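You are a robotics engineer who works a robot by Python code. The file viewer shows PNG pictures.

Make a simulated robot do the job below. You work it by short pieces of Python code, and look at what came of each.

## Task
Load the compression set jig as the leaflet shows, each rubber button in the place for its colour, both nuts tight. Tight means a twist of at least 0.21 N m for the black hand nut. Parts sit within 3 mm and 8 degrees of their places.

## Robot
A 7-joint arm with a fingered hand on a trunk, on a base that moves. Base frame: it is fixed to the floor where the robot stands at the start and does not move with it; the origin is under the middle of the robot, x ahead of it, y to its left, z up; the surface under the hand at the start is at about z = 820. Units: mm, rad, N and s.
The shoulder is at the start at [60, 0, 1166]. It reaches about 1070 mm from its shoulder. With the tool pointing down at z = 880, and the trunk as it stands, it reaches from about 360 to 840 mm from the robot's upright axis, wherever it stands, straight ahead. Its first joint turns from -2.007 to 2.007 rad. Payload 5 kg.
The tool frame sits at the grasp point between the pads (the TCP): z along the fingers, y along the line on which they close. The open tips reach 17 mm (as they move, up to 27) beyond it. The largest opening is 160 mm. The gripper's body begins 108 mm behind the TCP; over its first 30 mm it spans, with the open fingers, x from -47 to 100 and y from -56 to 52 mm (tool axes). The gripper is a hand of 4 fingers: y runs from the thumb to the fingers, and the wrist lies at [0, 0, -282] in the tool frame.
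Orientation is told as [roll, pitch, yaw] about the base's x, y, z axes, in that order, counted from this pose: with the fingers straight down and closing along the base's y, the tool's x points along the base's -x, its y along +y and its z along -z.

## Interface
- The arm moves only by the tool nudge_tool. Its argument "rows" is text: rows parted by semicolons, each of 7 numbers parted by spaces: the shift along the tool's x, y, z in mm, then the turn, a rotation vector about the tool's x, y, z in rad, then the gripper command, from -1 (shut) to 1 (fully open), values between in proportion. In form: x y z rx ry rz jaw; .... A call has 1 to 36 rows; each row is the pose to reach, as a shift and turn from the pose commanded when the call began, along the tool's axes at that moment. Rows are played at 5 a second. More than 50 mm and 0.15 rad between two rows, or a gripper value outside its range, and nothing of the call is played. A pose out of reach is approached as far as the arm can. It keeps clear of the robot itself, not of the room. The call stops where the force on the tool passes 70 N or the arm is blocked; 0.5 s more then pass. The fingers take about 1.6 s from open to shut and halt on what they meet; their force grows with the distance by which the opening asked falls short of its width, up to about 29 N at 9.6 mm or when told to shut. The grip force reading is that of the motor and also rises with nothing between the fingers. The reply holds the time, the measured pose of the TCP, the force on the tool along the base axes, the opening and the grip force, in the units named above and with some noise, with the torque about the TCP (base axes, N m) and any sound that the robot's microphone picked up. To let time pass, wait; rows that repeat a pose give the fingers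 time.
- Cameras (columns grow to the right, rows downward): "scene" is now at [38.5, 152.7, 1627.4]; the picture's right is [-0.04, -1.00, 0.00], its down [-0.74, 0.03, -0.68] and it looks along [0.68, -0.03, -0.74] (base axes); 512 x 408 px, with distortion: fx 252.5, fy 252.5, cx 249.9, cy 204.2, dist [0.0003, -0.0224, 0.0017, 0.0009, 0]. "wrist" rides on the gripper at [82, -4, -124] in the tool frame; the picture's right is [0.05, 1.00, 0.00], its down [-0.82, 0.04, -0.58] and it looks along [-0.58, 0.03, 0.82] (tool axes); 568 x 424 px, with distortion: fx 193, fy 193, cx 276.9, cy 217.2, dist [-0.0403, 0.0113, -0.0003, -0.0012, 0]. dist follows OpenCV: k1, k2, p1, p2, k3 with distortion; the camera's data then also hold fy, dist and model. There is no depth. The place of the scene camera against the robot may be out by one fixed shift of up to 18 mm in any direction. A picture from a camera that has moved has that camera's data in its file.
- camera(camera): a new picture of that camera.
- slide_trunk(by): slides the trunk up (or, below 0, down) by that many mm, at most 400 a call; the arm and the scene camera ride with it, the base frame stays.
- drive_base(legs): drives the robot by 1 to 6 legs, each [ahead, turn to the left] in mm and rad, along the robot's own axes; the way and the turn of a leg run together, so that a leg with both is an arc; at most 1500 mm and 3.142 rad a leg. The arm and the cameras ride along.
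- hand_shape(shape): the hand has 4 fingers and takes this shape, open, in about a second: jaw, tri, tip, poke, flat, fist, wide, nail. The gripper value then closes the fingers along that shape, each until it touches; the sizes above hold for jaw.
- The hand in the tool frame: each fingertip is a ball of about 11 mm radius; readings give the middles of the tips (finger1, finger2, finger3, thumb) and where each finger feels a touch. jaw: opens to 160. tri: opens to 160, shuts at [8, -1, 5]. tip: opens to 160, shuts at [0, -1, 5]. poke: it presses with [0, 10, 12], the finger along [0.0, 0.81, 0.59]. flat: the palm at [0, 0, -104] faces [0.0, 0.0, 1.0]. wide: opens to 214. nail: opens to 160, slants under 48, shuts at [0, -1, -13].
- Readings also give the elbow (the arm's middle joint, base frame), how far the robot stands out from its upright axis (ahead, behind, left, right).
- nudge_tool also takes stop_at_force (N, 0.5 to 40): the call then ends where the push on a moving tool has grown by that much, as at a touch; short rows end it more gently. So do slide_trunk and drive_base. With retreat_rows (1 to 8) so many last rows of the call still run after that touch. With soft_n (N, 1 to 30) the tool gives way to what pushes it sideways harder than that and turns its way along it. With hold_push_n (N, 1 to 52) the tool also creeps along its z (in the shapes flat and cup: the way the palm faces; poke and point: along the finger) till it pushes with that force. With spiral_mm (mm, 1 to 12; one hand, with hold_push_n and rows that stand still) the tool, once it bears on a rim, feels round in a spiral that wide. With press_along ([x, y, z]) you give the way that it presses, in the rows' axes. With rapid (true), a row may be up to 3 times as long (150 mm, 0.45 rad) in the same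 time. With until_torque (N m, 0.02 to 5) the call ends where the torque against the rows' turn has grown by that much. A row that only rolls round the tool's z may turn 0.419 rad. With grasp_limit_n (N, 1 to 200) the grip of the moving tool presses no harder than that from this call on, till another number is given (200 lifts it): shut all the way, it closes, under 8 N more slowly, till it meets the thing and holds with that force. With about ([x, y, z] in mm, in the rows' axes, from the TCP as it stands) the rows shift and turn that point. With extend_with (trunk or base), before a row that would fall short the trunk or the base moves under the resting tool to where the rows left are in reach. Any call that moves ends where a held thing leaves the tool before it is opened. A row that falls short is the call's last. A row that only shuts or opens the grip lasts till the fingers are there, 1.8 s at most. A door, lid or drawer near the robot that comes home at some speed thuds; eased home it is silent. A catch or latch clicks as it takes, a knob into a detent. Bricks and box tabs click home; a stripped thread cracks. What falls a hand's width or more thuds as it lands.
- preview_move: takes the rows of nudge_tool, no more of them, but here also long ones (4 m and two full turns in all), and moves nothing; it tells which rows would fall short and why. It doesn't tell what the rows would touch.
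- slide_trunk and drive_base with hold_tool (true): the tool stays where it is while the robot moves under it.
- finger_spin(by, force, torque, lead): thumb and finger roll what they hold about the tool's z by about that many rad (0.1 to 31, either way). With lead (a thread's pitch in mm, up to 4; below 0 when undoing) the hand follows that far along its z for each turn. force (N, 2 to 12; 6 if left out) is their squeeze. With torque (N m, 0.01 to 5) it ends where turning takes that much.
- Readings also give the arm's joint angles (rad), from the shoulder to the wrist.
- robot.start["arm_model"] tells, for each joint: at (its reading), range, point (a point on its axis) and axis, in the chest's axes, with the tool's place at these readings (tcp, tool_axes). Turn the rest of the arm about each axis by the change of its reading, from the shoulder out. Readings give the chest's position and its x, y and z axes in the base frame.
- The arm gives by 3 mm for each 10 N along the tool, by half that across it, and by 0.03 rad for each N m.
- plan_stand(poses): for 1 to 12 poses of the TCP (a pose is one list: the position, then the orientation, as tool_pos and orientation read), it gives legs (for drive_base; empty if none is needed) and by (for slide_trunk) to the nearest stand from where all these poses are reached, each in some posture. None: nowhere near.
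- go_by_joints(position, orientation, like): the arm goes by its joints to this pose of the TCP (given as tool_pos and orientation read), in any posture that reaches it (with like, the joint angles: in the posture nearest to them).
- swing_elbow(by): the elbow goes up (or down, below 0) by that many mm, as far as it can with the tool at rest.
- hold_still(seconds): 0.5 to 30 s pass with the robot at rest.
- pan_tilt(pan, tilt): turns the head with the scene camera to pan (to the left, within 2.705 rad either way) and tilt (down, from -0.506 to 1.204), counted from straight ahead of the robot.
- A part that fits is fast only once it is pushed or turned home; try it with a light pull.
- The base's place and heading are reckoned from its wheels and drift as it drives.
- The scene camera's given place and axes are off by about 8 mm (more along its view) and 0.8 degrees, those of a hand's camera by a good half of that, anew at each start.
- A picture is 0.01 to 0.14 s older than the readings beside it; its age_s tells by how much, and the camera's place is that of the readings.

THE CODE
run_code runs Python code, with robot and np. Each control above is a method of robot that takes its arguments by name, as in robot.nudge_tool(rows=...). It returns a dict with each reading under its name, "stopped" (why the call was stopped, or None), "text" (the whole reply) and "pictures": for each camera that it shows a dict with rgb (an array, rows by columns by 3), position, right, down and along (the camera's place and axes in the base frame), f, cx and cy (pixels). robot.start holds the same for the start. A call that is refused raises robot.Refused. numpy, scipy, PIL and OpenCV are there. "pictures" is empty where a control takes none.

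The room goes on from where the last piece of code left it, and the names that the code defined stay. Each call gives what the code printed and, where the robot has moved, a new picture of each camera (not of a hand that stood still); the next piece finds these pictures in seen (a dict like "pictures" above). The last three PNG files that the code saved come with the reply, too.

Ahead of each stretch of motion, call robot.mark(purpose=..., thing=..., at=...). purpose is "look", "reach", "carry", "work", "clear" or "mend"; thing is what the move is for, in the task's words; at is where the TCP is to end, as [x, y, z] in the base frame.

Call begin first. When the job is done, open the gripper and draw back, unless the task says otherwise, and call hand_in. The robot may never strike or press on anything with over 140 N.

Request:
begin()

```text
The code runs in /workdir/runs/start0.
time_s: 0.0
tool_pos: [572.4, 126.6, 1094.5]
orientation: [0.0, 0.002, -0.001]
ft_force: [0.0, -1.2, -0.7]
torque: [0.04, 0.01, -0.01]
opening: 160.1
finger_force: 0.1
shape: jaw
fingertips: [[29.7, 90.0, 7.0], [-0.8, 89.7, 6.5], [-29.5, 89.5, 6.6], [-0.3, -92.4, 3.9]]
joint angles: [-0.075, 0.326, 0.202, 1.724, -0.433, 1.293, -1.63]
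elbow: [220.4, 19.0, 1518.9]
trunk travel left (down, up): [-775.0, 215.0]
robot x, y, heading: [-0.5, -1.3, 0.0]
stands out: [626.0, 302.0, 345.0, 345.0]
chest position: [0.0, -0.2, 1165.9]
chest axes: [[1.0, 0.0, 0.0], [0.0, 1.0, -0.0001], [0.0, 0.0001, 1.0]]
head pan, tilt: [-0.04, 0.829]
at 0 s; pictures: scene, wrist
```

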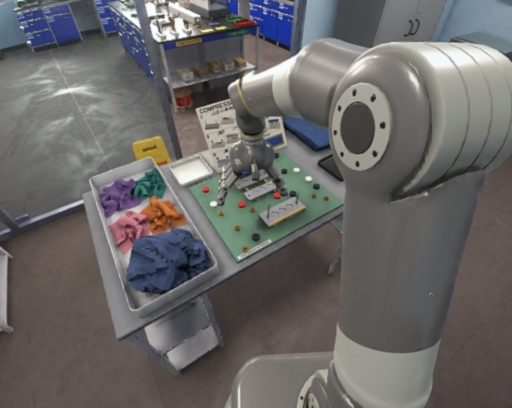

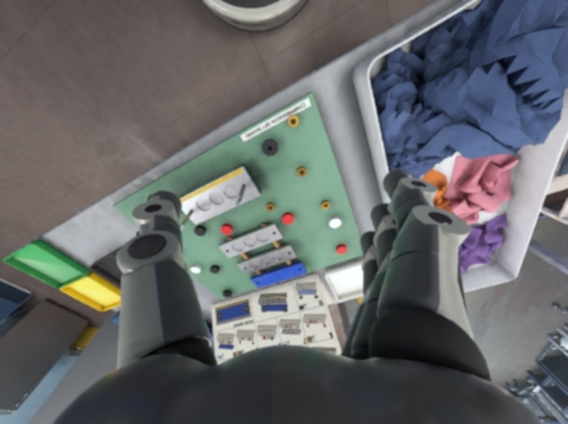

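```python
from PIL import Image
import cv2, json
print(robot.start.keys())
print(robot.start['arm_model'])
for k,p in robot.start['pictures'].items():
    print(k,{a:b for a,b in p.items() if a!='rgb'})
def crop(p,box,s,name):
    im=Image.fromarray(p['rgb'] if isinstance(p,dict) else p).crop(box)
    im=im.resize((int(im.width*s),int(im.height*s)),Image.LANCZOS); im.save(name)
P=robot.start['pictures']
crop(P['scene'],(160,80,360,270),5,'a.png')
crop(P['wrist'],(100,80,380,370),4,'b.png')
```

```text
dict_keys(['stopped', 'text', 'time_s', 'tool_pos', 'orientation', 'ft_force', 'torque', 'opening', 'finger_force', 'shape', 'fingertips', 'joint angles', 'elbow', 'trunk travel left (down, up)', 'robot x, y, heading', 'stands out', 'chest position', 'chest axes', 'head pan, tilt', 'pictures', 'arm_model'])
{'at': [-0.07575, 0.3262, 0.20281, 1.72404, -0.43371, 1.29399, -1.63101], 'range': [[-1.95477, 1.95477], [-0.31416, 2.70526], [-2.56563, 2.56563], [0.03491, 2.56563], [-2.86234, 2.86234], [-2.86234, 2.86234], [-3.00197, 3.00197]], 'point': [[59.9, -0.1, -99.9], [59.9, -0.1, 0.1], [97.0, 2.7, 110.0], [219.5, 20.0, 354.1], [344.5, 55.8, 332.0], [571.9, 126.4, 210.5], [571.9, 126.4, 140.5]], 'axis': [[0.0, 0.0001, -1.0], [-0.0757, 0.9971, 0.0001], [0.3195, 0.0242, 0.9473], [-0.2643, 0.9623, 0.0646], [0.8505, 0.2642, -0.4548], [0.0522, 0.8645, -0.4999], [0.0003, 0.0003, -1.0]], 'slides': [False, False, False, False, False, False, False], 'tcp': [572.0, 126.5, -71.3], 'tool_axes': [[-1.0, 0.0, -0.0003], [0.0, 1.0, 0.0003], [0.0003, 0.0003, -1.0]]}
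scene {'position': array([  38.5,  152.7, 1627.4]), 'right': array([-4.100e-02, -9.992e-01,  1.000e-04]), 'down': array([-0.7363,  0.0301, -0.676 ]), 'along': array([ 0.6754, -0.0278, -0.7369]), 'f': 252.5, 'cx': 249.9, 'cy': 204.2, 'fy': 252.5, 'dist': array([ 0.0003, -0.0224,  0.0017,  0.0009,  0.    ]), 'model': 'radial', 'age_s': 0.043}
wrist {'position': array([ 490.1,  121.8, 1218.7]), 'right': array([-0.0514,  0.9987, -0.0012]), 'down': array([0.8156, 0.0426, 0.577 ]), 'along': array([ 0.5763,  0.0287, -0.8167]), 'f': 193.0, 'cx': 276.9, 'cy': 217.2, 'fy': 193.0, 'dist': array([-0.0403,  0.0113, -0.0003, -0.0012,  0.    ]), 'model': 'radial', 'age_s': 0.019}
at 0 s; pictures: a.png, b.png
```

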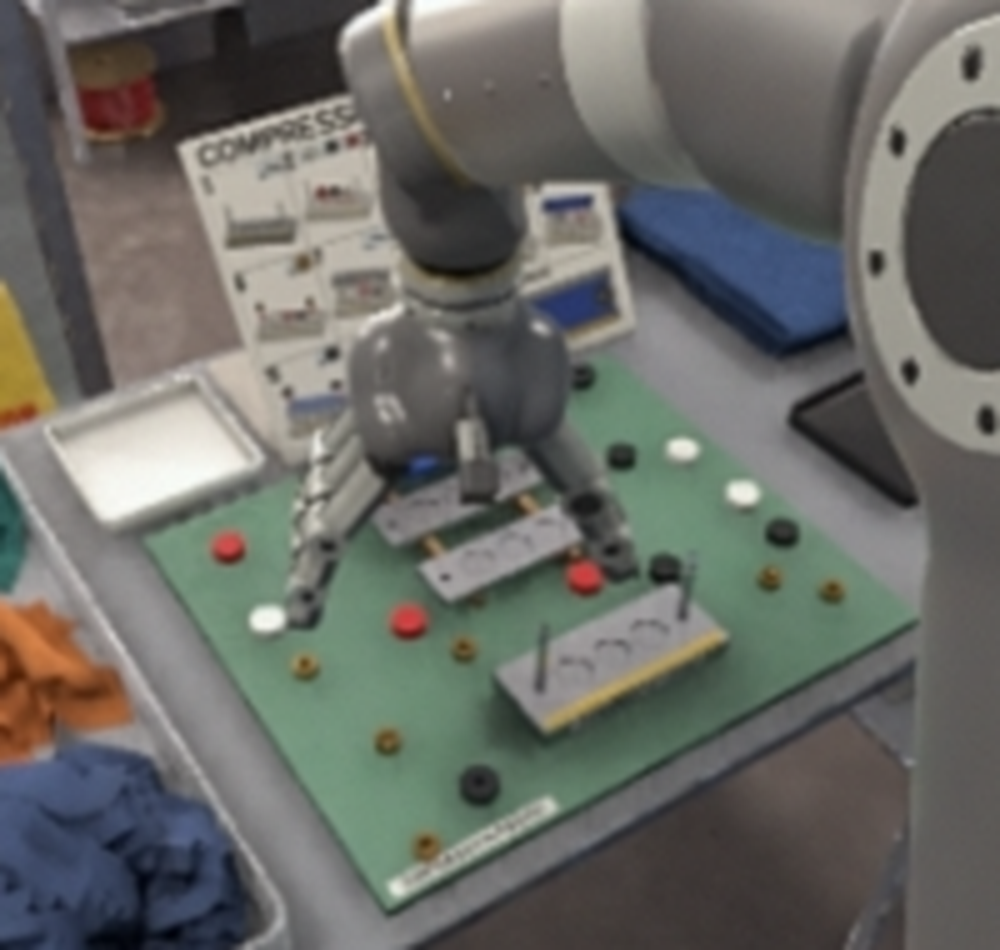

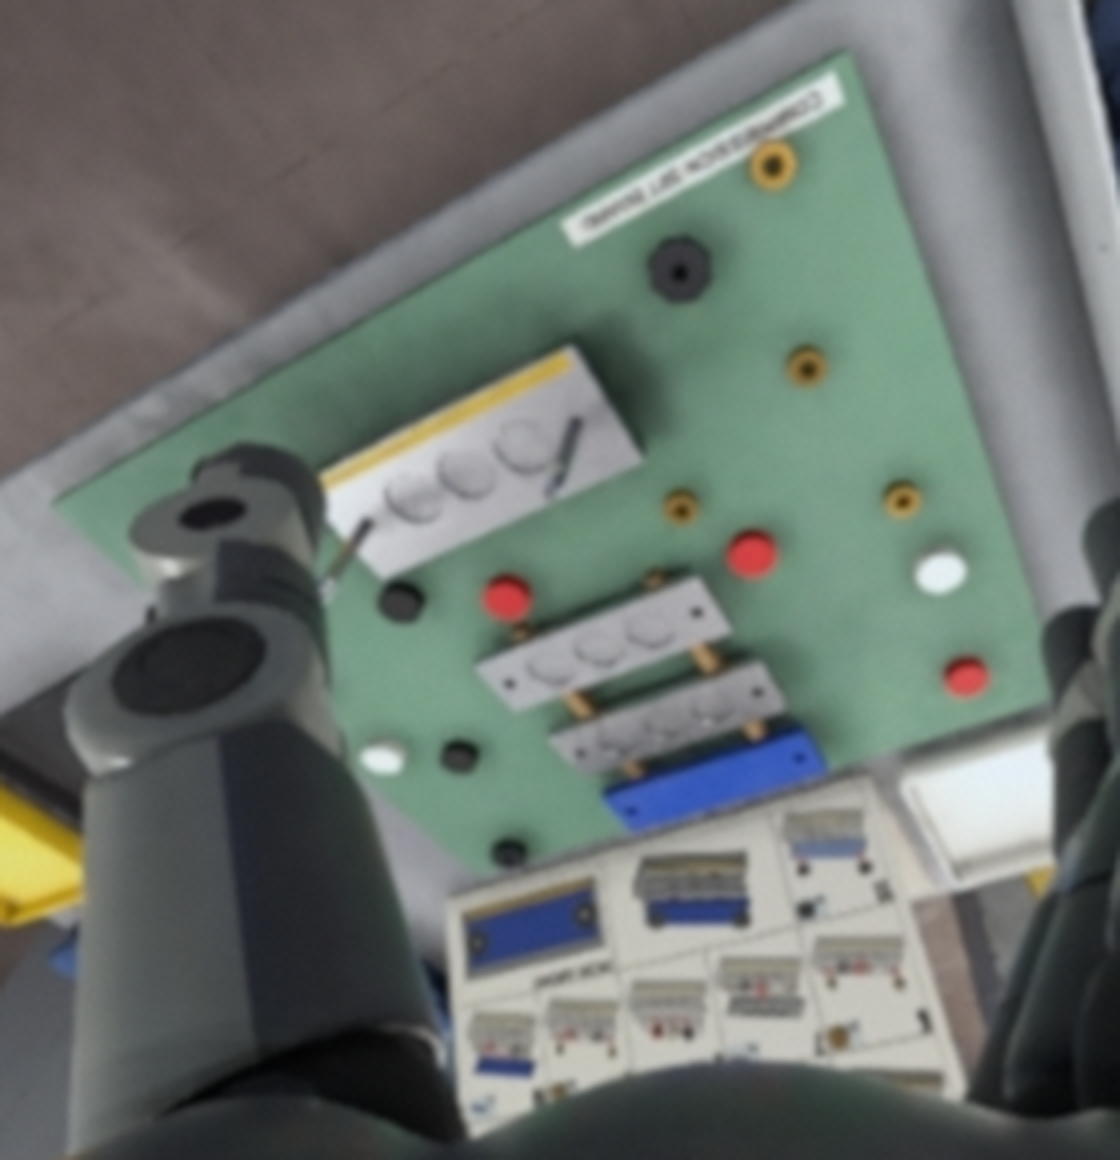

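```python
from scipy.spatial.transform import Rotation as Rot
np.set_printoptions(precision=2,suppress=True,linewidth=160)
def K(p): return np.array([[p['f'],0,p['cx']],[0,p['fy'],p['cy']],[0,0,1.]])
def Rc(p): return np.array([p['right'],p['down'],p['along']]).T
def ray(p,uv):
    n=cv2.undistortPointsIter(np.array([[uv]],float),K(p),np.array(p['dist'],float),None,None,(3,50,1e-9))[0,0]
    d=Rc(p)@np.array([n[0],n[1],1]); return d/np.linalg.norm(d)
def hit(p,uv,z):
    d=ray(p,uv); o=np.array(p['position']); return o+d*(z-o[2])/d[2]
def proj(p,X):
    X=np.atleast_2d(np.array(X,float)); Y=(X-p['position'])@Rc(p)
    return cv2.projectPoints(Y,np.zeros(3),np.zeros(3),K(p),np.array(p['dist'],float))[0][:,0]
def tri(obs):
    A=np.zeros((3,3));b=np.zeros(3)
    for p,uv in obs:
        d=ray(p,uv);M=np.eye(3)-np.outer(d,d);A+=M;b+=M@p['position']
    X=np.linalg.solve(A,b); return X,[np.round(proj(p,X)[0]-uv,1) for p,uv in obs]
def avg(cam,n=8):
    ps=[robot.camera(camera=cam)['pictures'][cam] for i in range(n)]
    p=dict(ps[-1]); p['rgb']=np.clip(np.mean([q['rgb'].astype(float) for q in ps],0)+.5,0,255).astype(np.uint8)
    for k in('position','right','down','along'): p[k]=np.mean([q[k] for q in ps],0)
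    return p
r=robot.camera(camera='wrist'); print(r.keys(), r['text'])
S0=avg('scene');W0=avg('wrist')
def s_(x,y): return (160+(x+.5)/5-.5,80+(y+.5)/5-.5)
def w_(x,y): return (100+(x+.5)/4-.5,80+(y+.5)/4-.5)
pairs={'redL':((228,546),(966,676)),'whiteL':((267,618),(940,572)),'red2':((408,620),(752,553)),'red3':((585,576),(507,597)),'nutB':((479,783),(680,268)),'br1':((427,846),(773,165)),'br2':((387,740),(807,367)),'br3':((305,665),(902,499)),'br4':((463,648),(681,507)),'blk1':((665,567),(400,600)),'blk2':((622,454),(459,756)),'blk3':((580,376),(509,852)),'white2':((682,449),(382,758)),'matFL':((388,912),(848,50)),'matFR':((925,620),(54,502)),'jigFL':((546,730),(573,346)),'jigBL':((496,676),(644,460)),'studL':((540,690),(578,420)),'studLtop':((546,624),(550,495))}
for k,(a,b) in pairs.items():
    print(k,*tri([(S0,s_(*a)),(W0,w_(*b))]))
```

```text
dict_keys(['stopped', 'text', 'taken', 'pictures']) taken
redL [859.72 318.84 837.85] [array([0.2, 0.7]), array([0.3, 1.2])]
whiteL [764.49 277.21 845.65] [array([0.3, 0.5]), array([0.5, 0.8])]
red2 [738.38 158.79 868.4 ] [array([0.2, 0.1]), array([0.3, 0.2])]
red3 [792.23  10.31 854.61] [array([-0.7,  0.8]), array([-1.5,  1.3])]
nutB [590.92 111.06 845.88] [array([-0.5, -0. ]), array([-1. , -0.1])]
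br1 [545.85 151.67 832.86] [array([-0.5, -0.1]), array([-1. , -0.3])]
br2 [638.84 178.96 840.05] [array([-0.2, -0.1]), array([-0.3, -0.1])]
br3 [714.33 243.94 843.43] [array([0.2, 0.2]), array([0.3, 0.4])]
br4 [716.33 116.49 857.62] [array([-0.3, -0. ]), array([-0.5, -0.1])]
blk1 [817.32 -65.52 834.7 ] [array([-0.6,  1.2]), array([-1.3,  2. ])]
blk2 [1018.49  -61.65  795.58] [array([0.2, 1.2]), array([0.1, 1.8])]
blk3 [1202.38  -43.44  761.3 ] [array([0.5, 0.5]), array([0.6, 0.7])]
white2 [1004.42 -118.13  812.1 ] [array([0.2, 1.1]), array([-0. ,  1.8])]
matFL [499.53 181.06 821.05] [array([-0.5, -0.1]), array([-1. , -0.3])]
matFR [ 774.98 -295.27  801.36] [array([-0.4,  1.3]), array([-1.3,  2. ])]
jigFL [627.16  59.47 859.91] [array([-0.9,  0.2]), array([-1.8,  0.2])]
jigBL [693.53  93.11 847.89] [array([-0.8,  0. ]), array([-1.5, -0.1])]
studL [665.68  60.53 861.2 ] [array([-0.8,  0.2]), array([-1.6,  0.2])]
studLtop [663.17  60.09 939.88] [array([-0.8,  0.4]), array([-1.8,  0.6])]
at 0 s; pictures: none, as the robot has not moved
```

```python
for k,(a,b) in pairs.items():
    print(k,hit(S0,s_(*a),826),hit(W0,w_(*b),826))
for n,uv in {'leafBL':(285,465),'leafBR':(635,330),'tableFL':None}.items():
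    if uv: print(n,hit(S0,s_(*uv),820))
print(hit(W0,w_(868,778),820),hit(W0,w_(447,902),820))
print('table',hit(S0,(118,334),820),hit(S0,(340,212),820),hit(S0,(84,193),820))
crop(S0,(60,60,400,408),3,'a.png')
crop(np.rot90(W0['rgb'],2).copy(),(568-345,424-370,568-200,424-265),8,'b.png')
crop(S0,(190,90,295,180),10,'c.png')
```

```text
redL [876.78 322.49 826.  ] [866.61 323.06 826.  ]
whiteL [785.46 281.67 826.  ] [776.45 283.64 826.  ]
red2 [778.07 159.85 826.  ] [767.87 162.46 826.  ]
red3 [825.01   1.18 826.  ] [811.37   5.87 826.  ]
nutB [604.84 108.15 826.  ] [596.43 112.4  826.  ]
br1 [549.79 149.82 826.  ] [547.2  154.07 826.  ]
br2 [649.22 178.8  826.  ] [644.64 181.75 826.  ]
br3 [730.46 246.81 826.  ] [723.78 248.63 826.  ]
br4 [743.94 113.92 826.  ] [736.36 117.16 826.  ]
blk1 [833.43 -71.85 826.  ] [817.75 -64.96 826.  ]
blk2 [991.37 -54.08 826.  ] [971.95 -47.5  826.  ]
blk3 [1119.5   -26.81  826.  ] [1097.52  -21.68  826.  ]
white2 [ 996.59 -114.21  826.  ] [ 978.15 -108.21  826.  ]
matFL [496.15 179.09 826.  ] [499.81 182.13 826.  ]
matFR [ 760.17 -286.    826.  ] [ 752.17 -264.95  826.  ]
jigFL [654.04  51.79 826.  ] [639.47  57.35 826.  ]
jigBL [711.92  88.04 826.  ] [705.6   94.92 826.  ]
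studL [695.46  52.91 826.  ] [682.21  58.07 826.  ]
studLtop [768.54  41.25 826.  ] [732.    39.22 826.  ]
leafBL [995.5  276.89 820.  ]
leafBR [1208.94  -98.02  820.  ]
[988.75 275.07 820.  ] [1192.81  -91.41  820.  ]
table [274.22 534.27 820.  ] [ 718.67 -255.65  820.  ] [879.73 874.46 820.  ]
at 0 s; pictures: a.png, b.png, c.png
```

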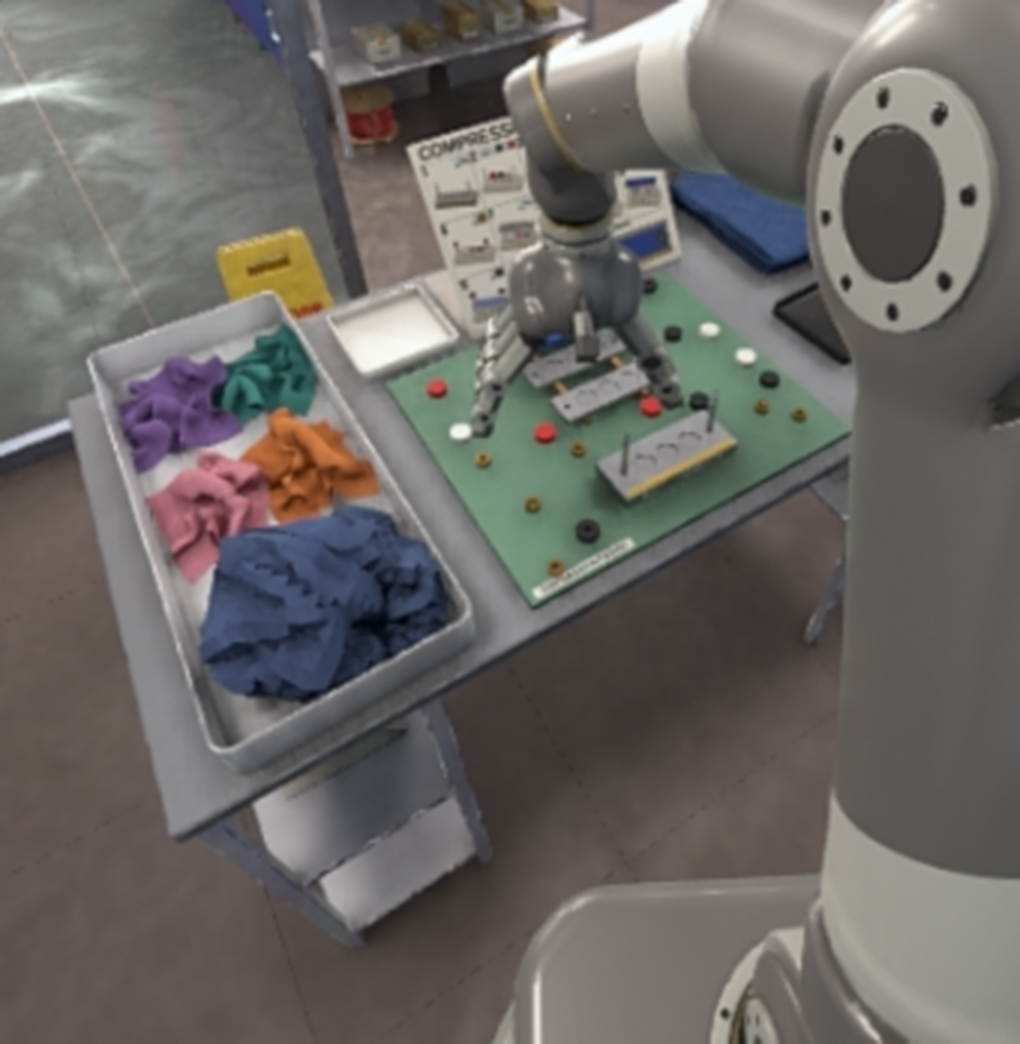

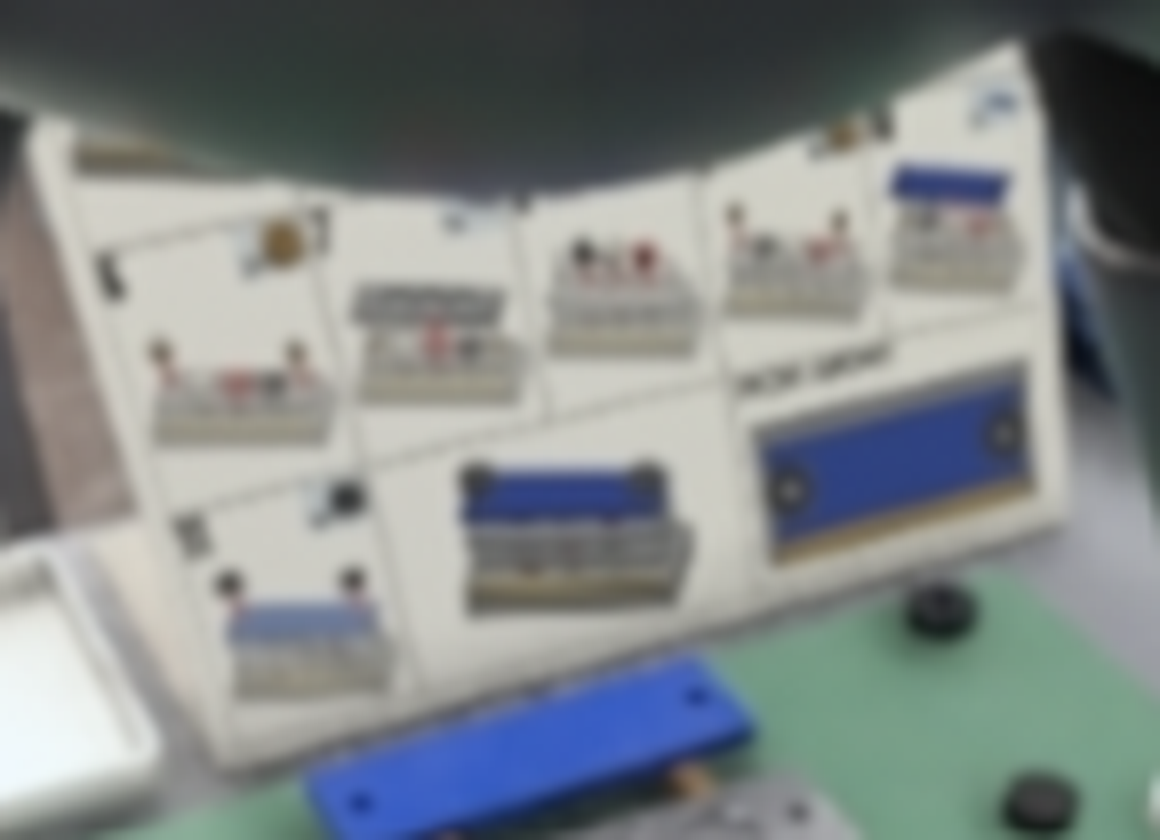

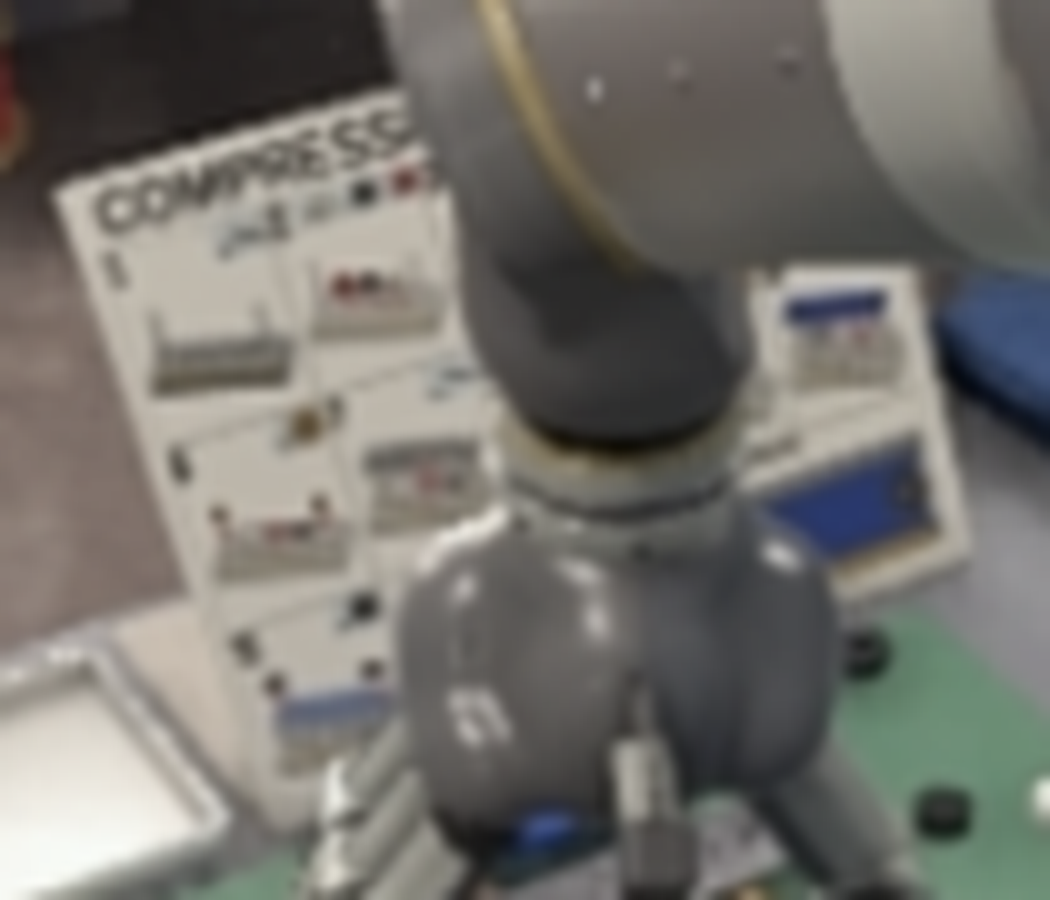

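```python
TH=np.radians(29.4)
def uv(X): return np.array([X[0]*np.cos(TH)+X[1]*np.sin(TH),-X[0]*np.sin(TH)+X[1]*np.cos(TH),X[2]])
def xy(U): return np.array([U[0]*np.cos(TH)-U[1]*np.sin(TH),U[0]*np.sin(TH)+U[1]*np.cos(TH),U[2]])
for n,q,z in [('leg',(330,273),0),('stoolR',(222,346),0),('stoolL',(180,374),0),('basefront',(262,356),330),('basefront',(262,356),250),('basefront',(325,352),330)]:
    X=hit(S0,q,z);print(n,X,uv(X))
for k,(a,b) in pairs.items(): print(k,uv(hit(W0,w_(*b),826)))
for q in [(770,578),(832,590),(742,493),(781,531)]: print(q,uv(hit(S0,s_(*q),826)))
crop(S0,(280,180,380,310),7,'a.png')
crop(W0,(0,0,568,424),2,'b.png')
poses=[list(xy(np.array(U)))+[0,0,TH] for U in [(552,-134,826),(914,-144,826),(945,-558,826),(620,-580,826),(610,-380,960),(920,-380,900)]]
print(robot.plan_stand(poses=poses)['text'])
```

```text
leg [ 855.43 -441.48    0.  ] [ 528.54 -804.56    0.  ]
stoolR [427.15 298.27   0.  ] [518.57  50.17   0.  ]
stoolL [297.92 522.16   0.  ] [515.88 308.66   0.  ]
basefront [300.58  87.67 330.  ] [304.91 -71.18 330.  ]
basefront [316.74  83.66 250.  ] [317.02 -82.6  250.  ]
basefront [ 304.36 -199.44  330.  ] [ 167.26 -323.16  330.  ]
redL [ 913.6  -143.97  826.  ]
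whiteL [ 815.7  -134.05  826.  ]
red2 [ 748.73 -235.41  826.  ]
red3 [ 709.76 -393.19  826.  ]
nutB [ 574.8  -194.87  826.  ]
br1 [ 552.36 -134.39  826.  ]
br2 [ 650.84 -158.11  826.  ]
br3 [ 752.63 -138.69  826.  ]
br4 [ 699.04 -259.41  826.  ]
blk1 [ 680.54 -458.03  826.  ]
blk2 [ 823.45 -518.52  826.  ]
blk3 [ 945.54 -557.66  826.  ]
white2 [ 799.06 -574.45  826.  ]
matFL [524.85 -86.69 826.  ]
matFR [ 525.23 -600.07  826.  ]
jigFL [ 585.27 -263.96  826.  ]
jigBL [ 661.33 -263.69  826.  ]
studL [ 622.86 -284.31  826.  ]
studLtop [ 656.98 -325.17  826.  ]
(770, 578) [ 630.78 -542.61  826.  ]
(832, 590) [ 590.76 -579.18  826.  ]
(742, 493) [ 731.07 -596.18  826.  ]
(781, 531) [ 671.75 -592.15  826.  ]
legs: [[0.0, -0.38], [403.9, 0.0], [0.0, 0.38]]
by: 0.0
at 0 s; pictures: scene, wrist, a.png, b.png
```

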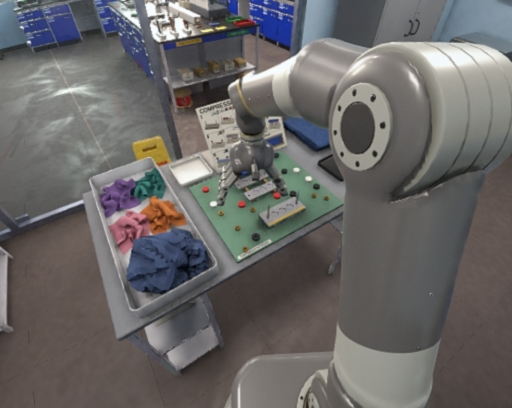

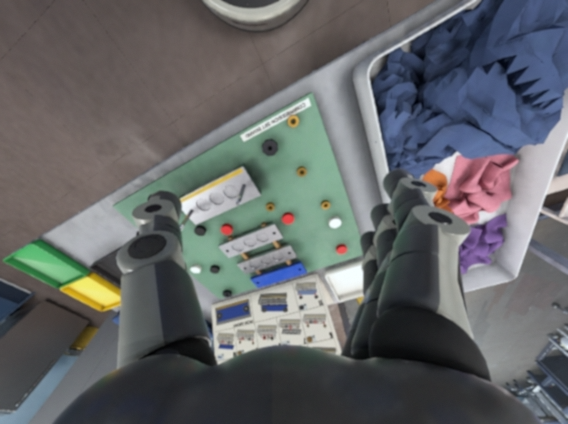

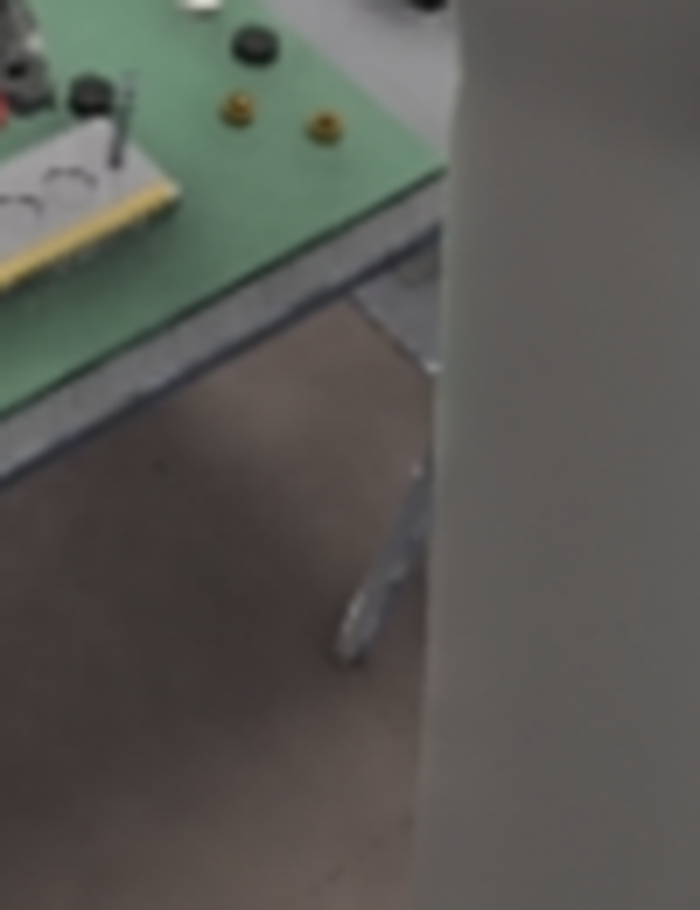

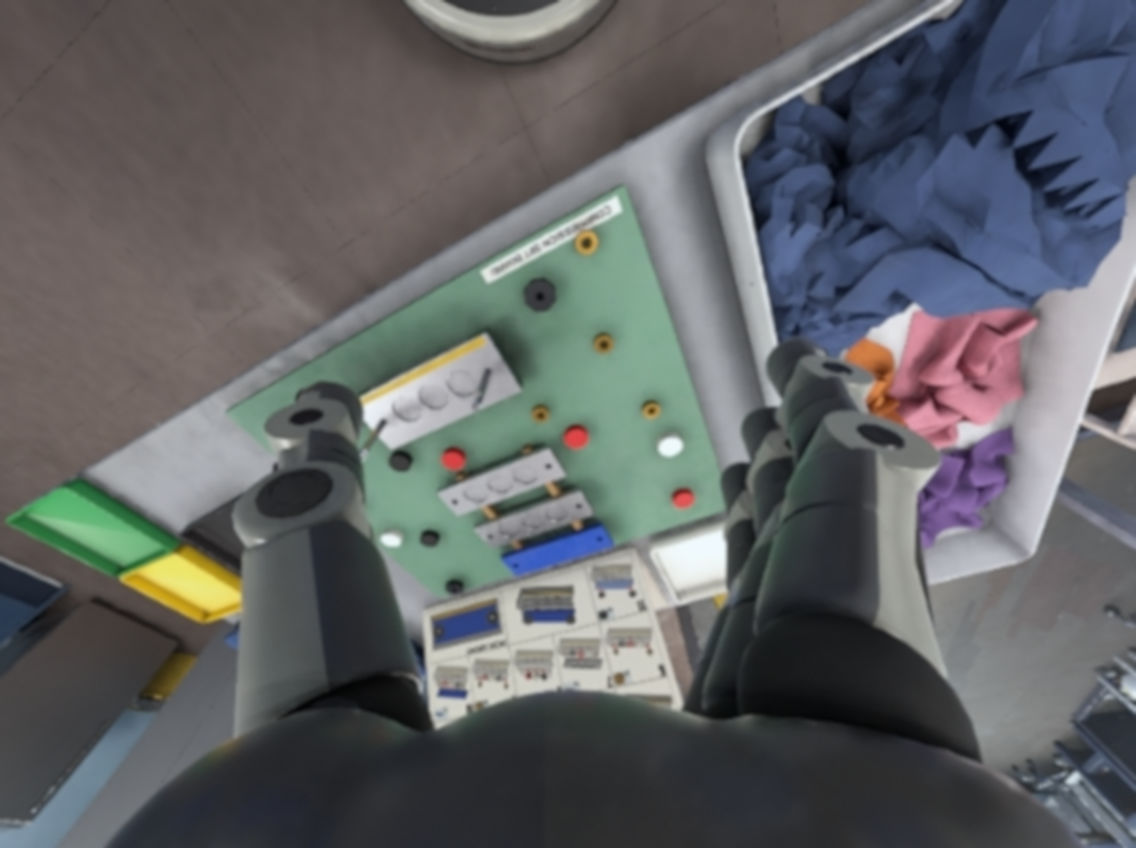

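```python
G=xy(np.array([185,-350,0.]));h=np.arctan2(G[1],G[0]);d=np.hypot(G[0],G[1])
robot.mark(purpose='reach',thing='compression set jig',at=[float(v) for v in xy(np.array([757,-223,1094.]))])
r=robot.drive_base(legs=[[0,float(h)],[float(d),0],[0,float(TH-h)]]);print(r['text'])
```

```text
time_s: 6.8
tool_pos: [782.3, 171.1, 1094.6]
orientation: [-0.001, -0.002, 0.505]
ft_force: [-0.1, -0.4, 0.0]
torque: [0.0, -0.01, 0.01]
opening: 160.1
finger_force: 0.1
shape: jaw
fingertips: [[30.3, 89.4, 5.9], [0.2, 90.1, 6.6], [-29.2, 89.8, 6.3], [-0.3, -92.4, 3.9]]
joint angles: [-0.077, 0.328, 0.202, 1.723, -0.435, 1.293, -1.63]
elbow: [524.1, -91.6, 1521.8]
trunk travel left (down, up): [-775.0, 215.0]
robot x, y, heading: [339.7, -216.0, 0.505]
stands out: [627.0, 302.0, 345.0, 345.0]
chest position: [342.4, -214.2, 1165.3]
chest axes: [[0.8756, 0.4831, -0.0002], [-0.4831, 0.8756, 0.0], [0.0001, 0.0001, 1.0]]
head pan, tilt: [-0.04, 0.829]
at 7 s; pictures: scene, wrist
```

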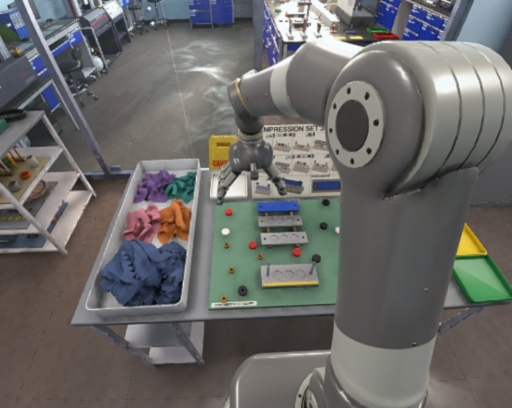

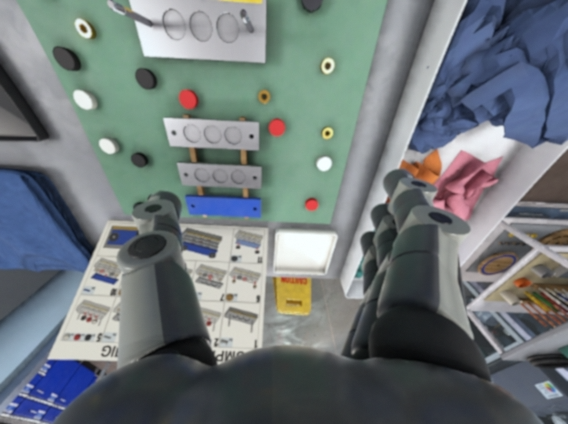

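```python
S1=avg('scene',12);W1=avg('wrist',12)
def rot(p): return np.rot90(p['rgb'],2).copy()
crop(S1,(245,118,345,200),11,'a.png')
crop(rot(W1),(568-280,424-370,568-40,424-210),5,'b.png')
crop(rot(W1),(568-350,424-230,568-40,424),4,'c.png')
```

```text
at 7 s; pictures: a.png, b.png, c.png
```

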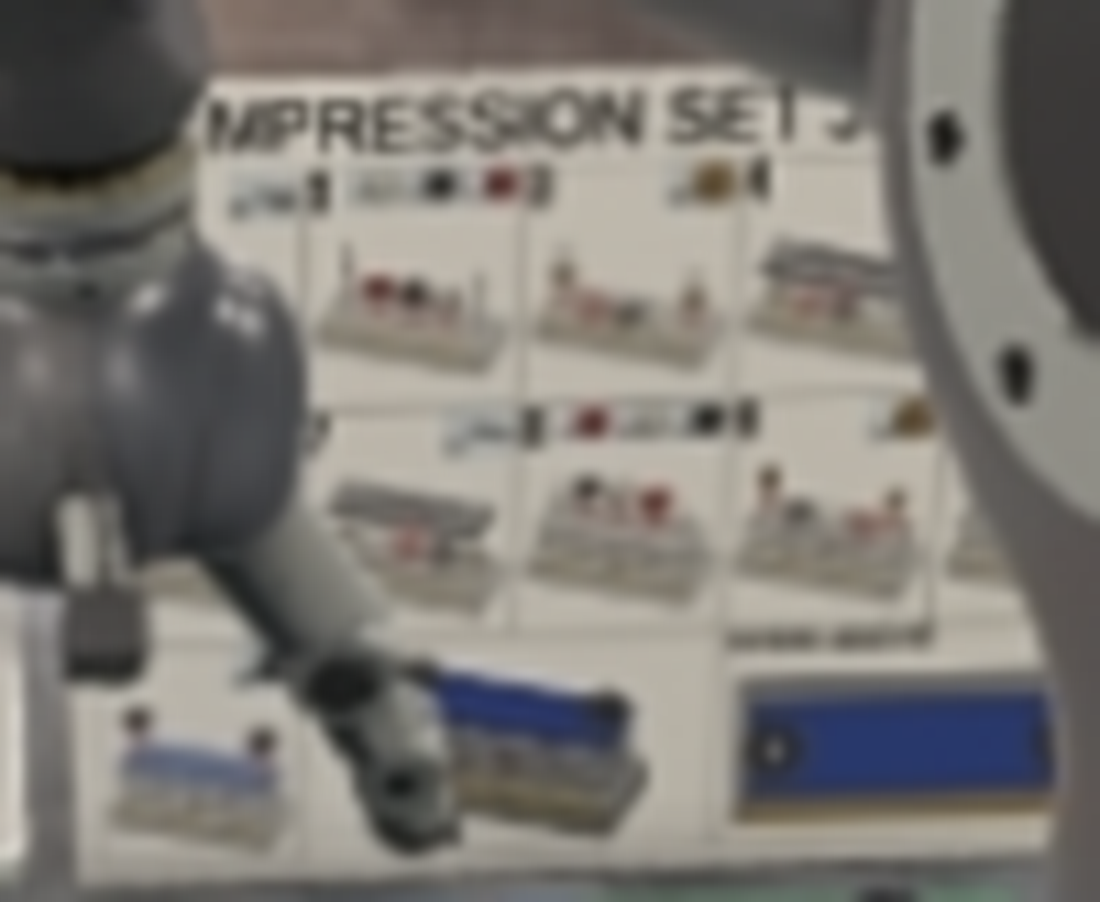

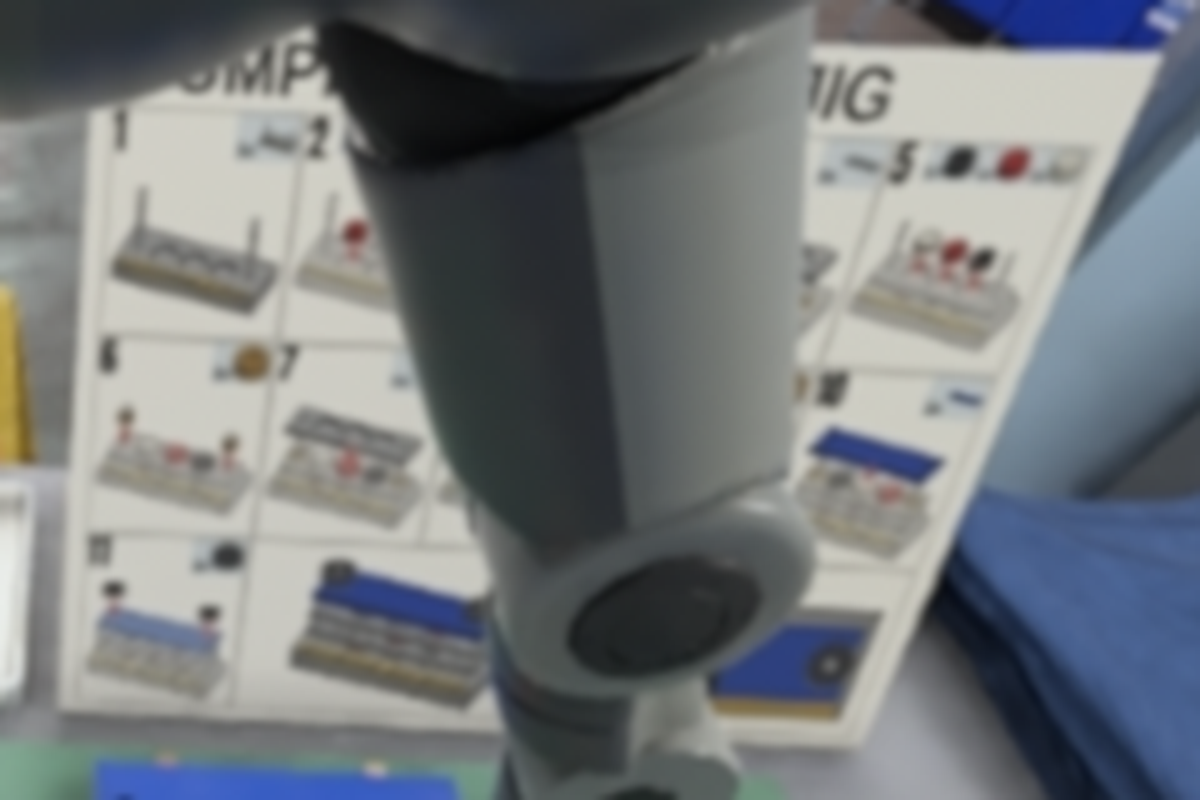

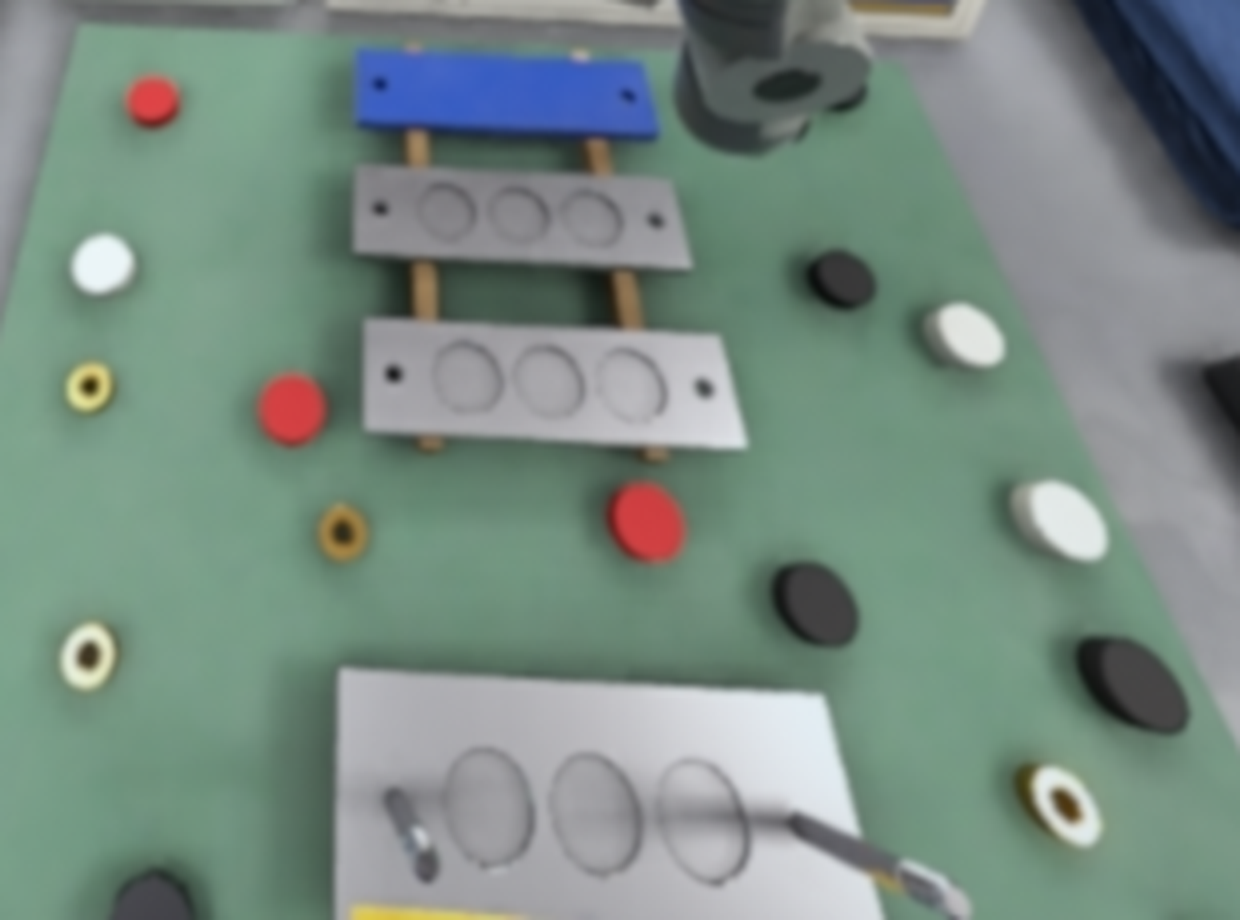

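```python
def ortho(p,z,u0,u1,v0,v1,s,name=None,grid=None):
    # image: up = +u, left = +v
    us=u1-(np.arange(int((u1-u0)*s))+.5)/s; vs=v1-(np.arange(int((v1-v0)*s))+.5)/s
    V,U=np.meshgrid(vs,us)
    X=np.stack([U*np.cos(TH)-V*np.sin(TH),U*np.sin(TH)+V*np.cos(TH),np.full_like(U,z)],-1)
    Y=(X-p['position'])@Rc(p); x=Y[...,0]/Y[...,2]; y=Y[...,1]/Y[...,2]
    k1,k2,p1,p2,k3=p['dist']; r2=x*x+y*y; c=1+k1*r2+k2*r2*r2
    mx=p['f']*(x*c+2*p1*x*y+p2*(r2+2*x*x))+p['cx']; my=p['fy']*(y*c+p1*(r2+2*y*y)+2*p2*x*y)+p['cy']
    im=cv2.remap(p['rgb'],mx.astype('f4'),my.astype('f4'),cv2.INTER_CUBIC)
    if grid:
        im=im.copy()
        for u in np.arange(np.ceil(u0/grid)*grid,u1,grid):
            yy=int((u1-u)*s); cv2.line(im,(0,yy),(12,yy),(255,255,0),1); cv2.putText(im,str(int(u)),(14,yy+4),0,.4,(255,255,0))
        for v in np.arange(np.ceil(v0/grid)*grid,v1,grid):
            xx=int((v1-v)*s); cv2.line(im,(xx,0),(xx,12),(255,255,0),1); cv2.putText(im,str(int(v)),(xx-16,24),0,.4,(255,255,0))
    if name: Image.fromarray(im).save(name)
    return im
ortho(W1,833,560,1020,-640,-80,2.2,'a.png',50)
ortho(S1,833,500,1020,-640,-80,2,'b.png',50)
for i in range(4):
    p=robot.camera(camera='wrist')['pictures']['wrist'];print(p['position'],p['along']*100,p['right']*100)
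```

```text
[ 713.9  127.5 1218.7] [ 48.95  30.55 -81.67] [-52.87  84.88   0.06]
[ 713.9  127.5 1218.7] [ 48.95  30.55 -81.67] [-52.87  84.88   0.06]
[ 713.9  127.5 1218.7] [ 48.95  30.55 -81.67] [-52.87  84.88   0.06]
[ 713.9  127.5 1218.7] [ 48.95  30.55 -81.67] [-52.87  84.88   0.06]
at 7 s; pictures: a.png, b.png
```

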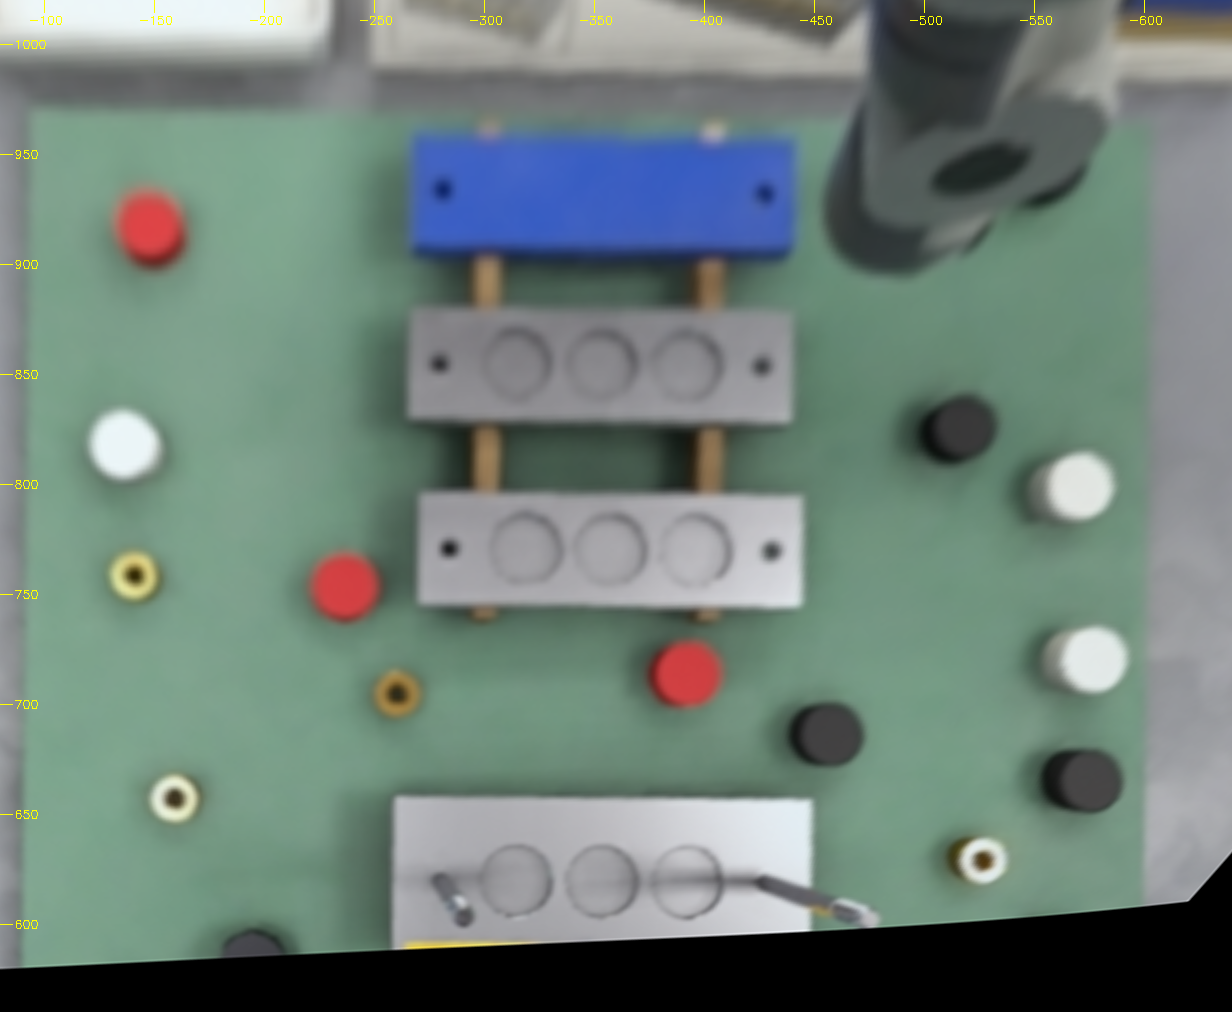

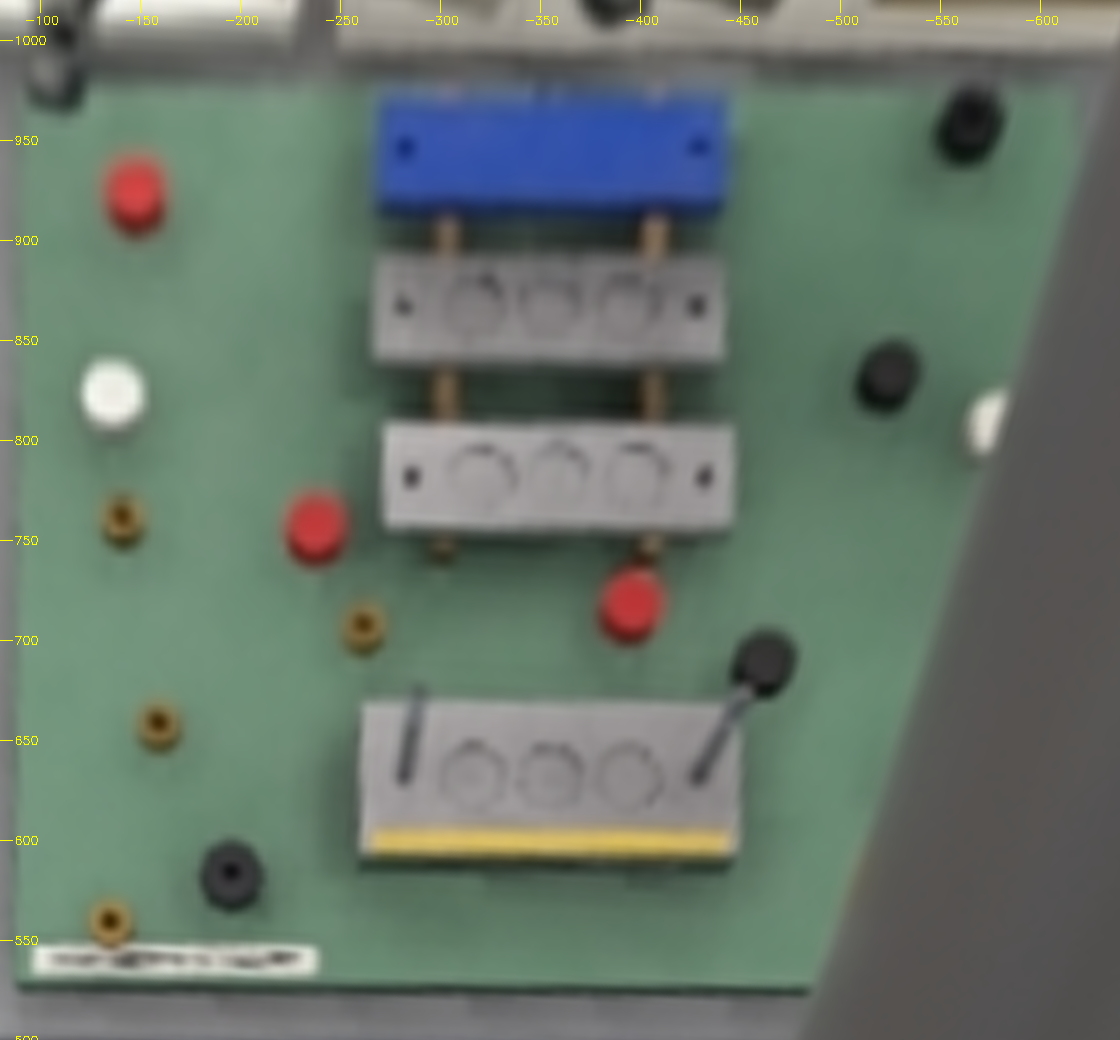

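```python
R0=np.diag([-1.,1,-1])
def Rt(o): return Rot.from_euler('xyz',o).as_matrix()@R0
def eul(R): return Rot.from_matrix(R@R0).as_euler('xyz')
MS=[]
def note_mount(r):
    p=r['pictures'].get('wrist') or robot.camera(camera='wrist')['pictures']['wrist']
    R=Rt(r['orientation']); MS.append((R.T@(p['position']-np.array(r['tool_pos'])),R.T@Rc(p)))
note_mount(robot.start);note_mount(r)
robot.mark(purpose='reach',thing='red rubber button',at=[float(v) for v in xy(np.array([753,-236,835.]))])
r=robot.hand_shape(shape='nail');print(r['text']);note_mount(r)
for m in MS: print(m[0],m[1].T*100)
```

```text
time_s: 7.7
tool_pos: [782.6, 170.7, 1094.6]
orientation: [-0.001, -0.002, 0.504]
ft_force: [-0.4, 0.0, 0.9]
torque: [0.01, -0.02, 0.02]
opening: 160.1
finger_force: 0.2
shape: nail
fingertips: [[29.9, 122.7, -12.4], [0.2, 90.1, 6.6], [-29.6, 122.0, -12.7], [0.7, -94.1, 4.4]]
joint angles: [-0.075, 0.328, 0.202, 1.723, -0.433, 1.293, -1.632]
elbow: [524.1, -91.6, 1521.8]
trunk travel left (down, up): [-775.0, 215.0]
robot x, y, heading: [339.7, -216.0, 0.503]
stands out: [627.0, 302.0, 345.0, 345.0]
chest position: [342.2, -214.1, 1165.3]
chest axes: [[0.8762, 0.4819, -0.0001], [-0.4819, 0.8762, -0.0001], [0.0, 0.0001, 1.0]]
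head pan, tilt: [-0.04, 0.829]
[  82.54   -4.88 -124.04] [[  5.24  99.86   0.13]
 [-81.44   4.34 -57.86]
 [-57.79   2.93  81.55]]
[  80.71   -5.19 -124.26] [[  5.2   99.86  -0.17]
 [-81.68   4.16 -57.54]
 [-57.46   3.14  81.78]]
[  80.61   -5.32 -124.26] [[  5.17  99.87  -0.27]
 [-81.68   4.07 -57.55]
 [-57.45   3.19  81.78]]
at 8 s; pictures: scene, wrist
```

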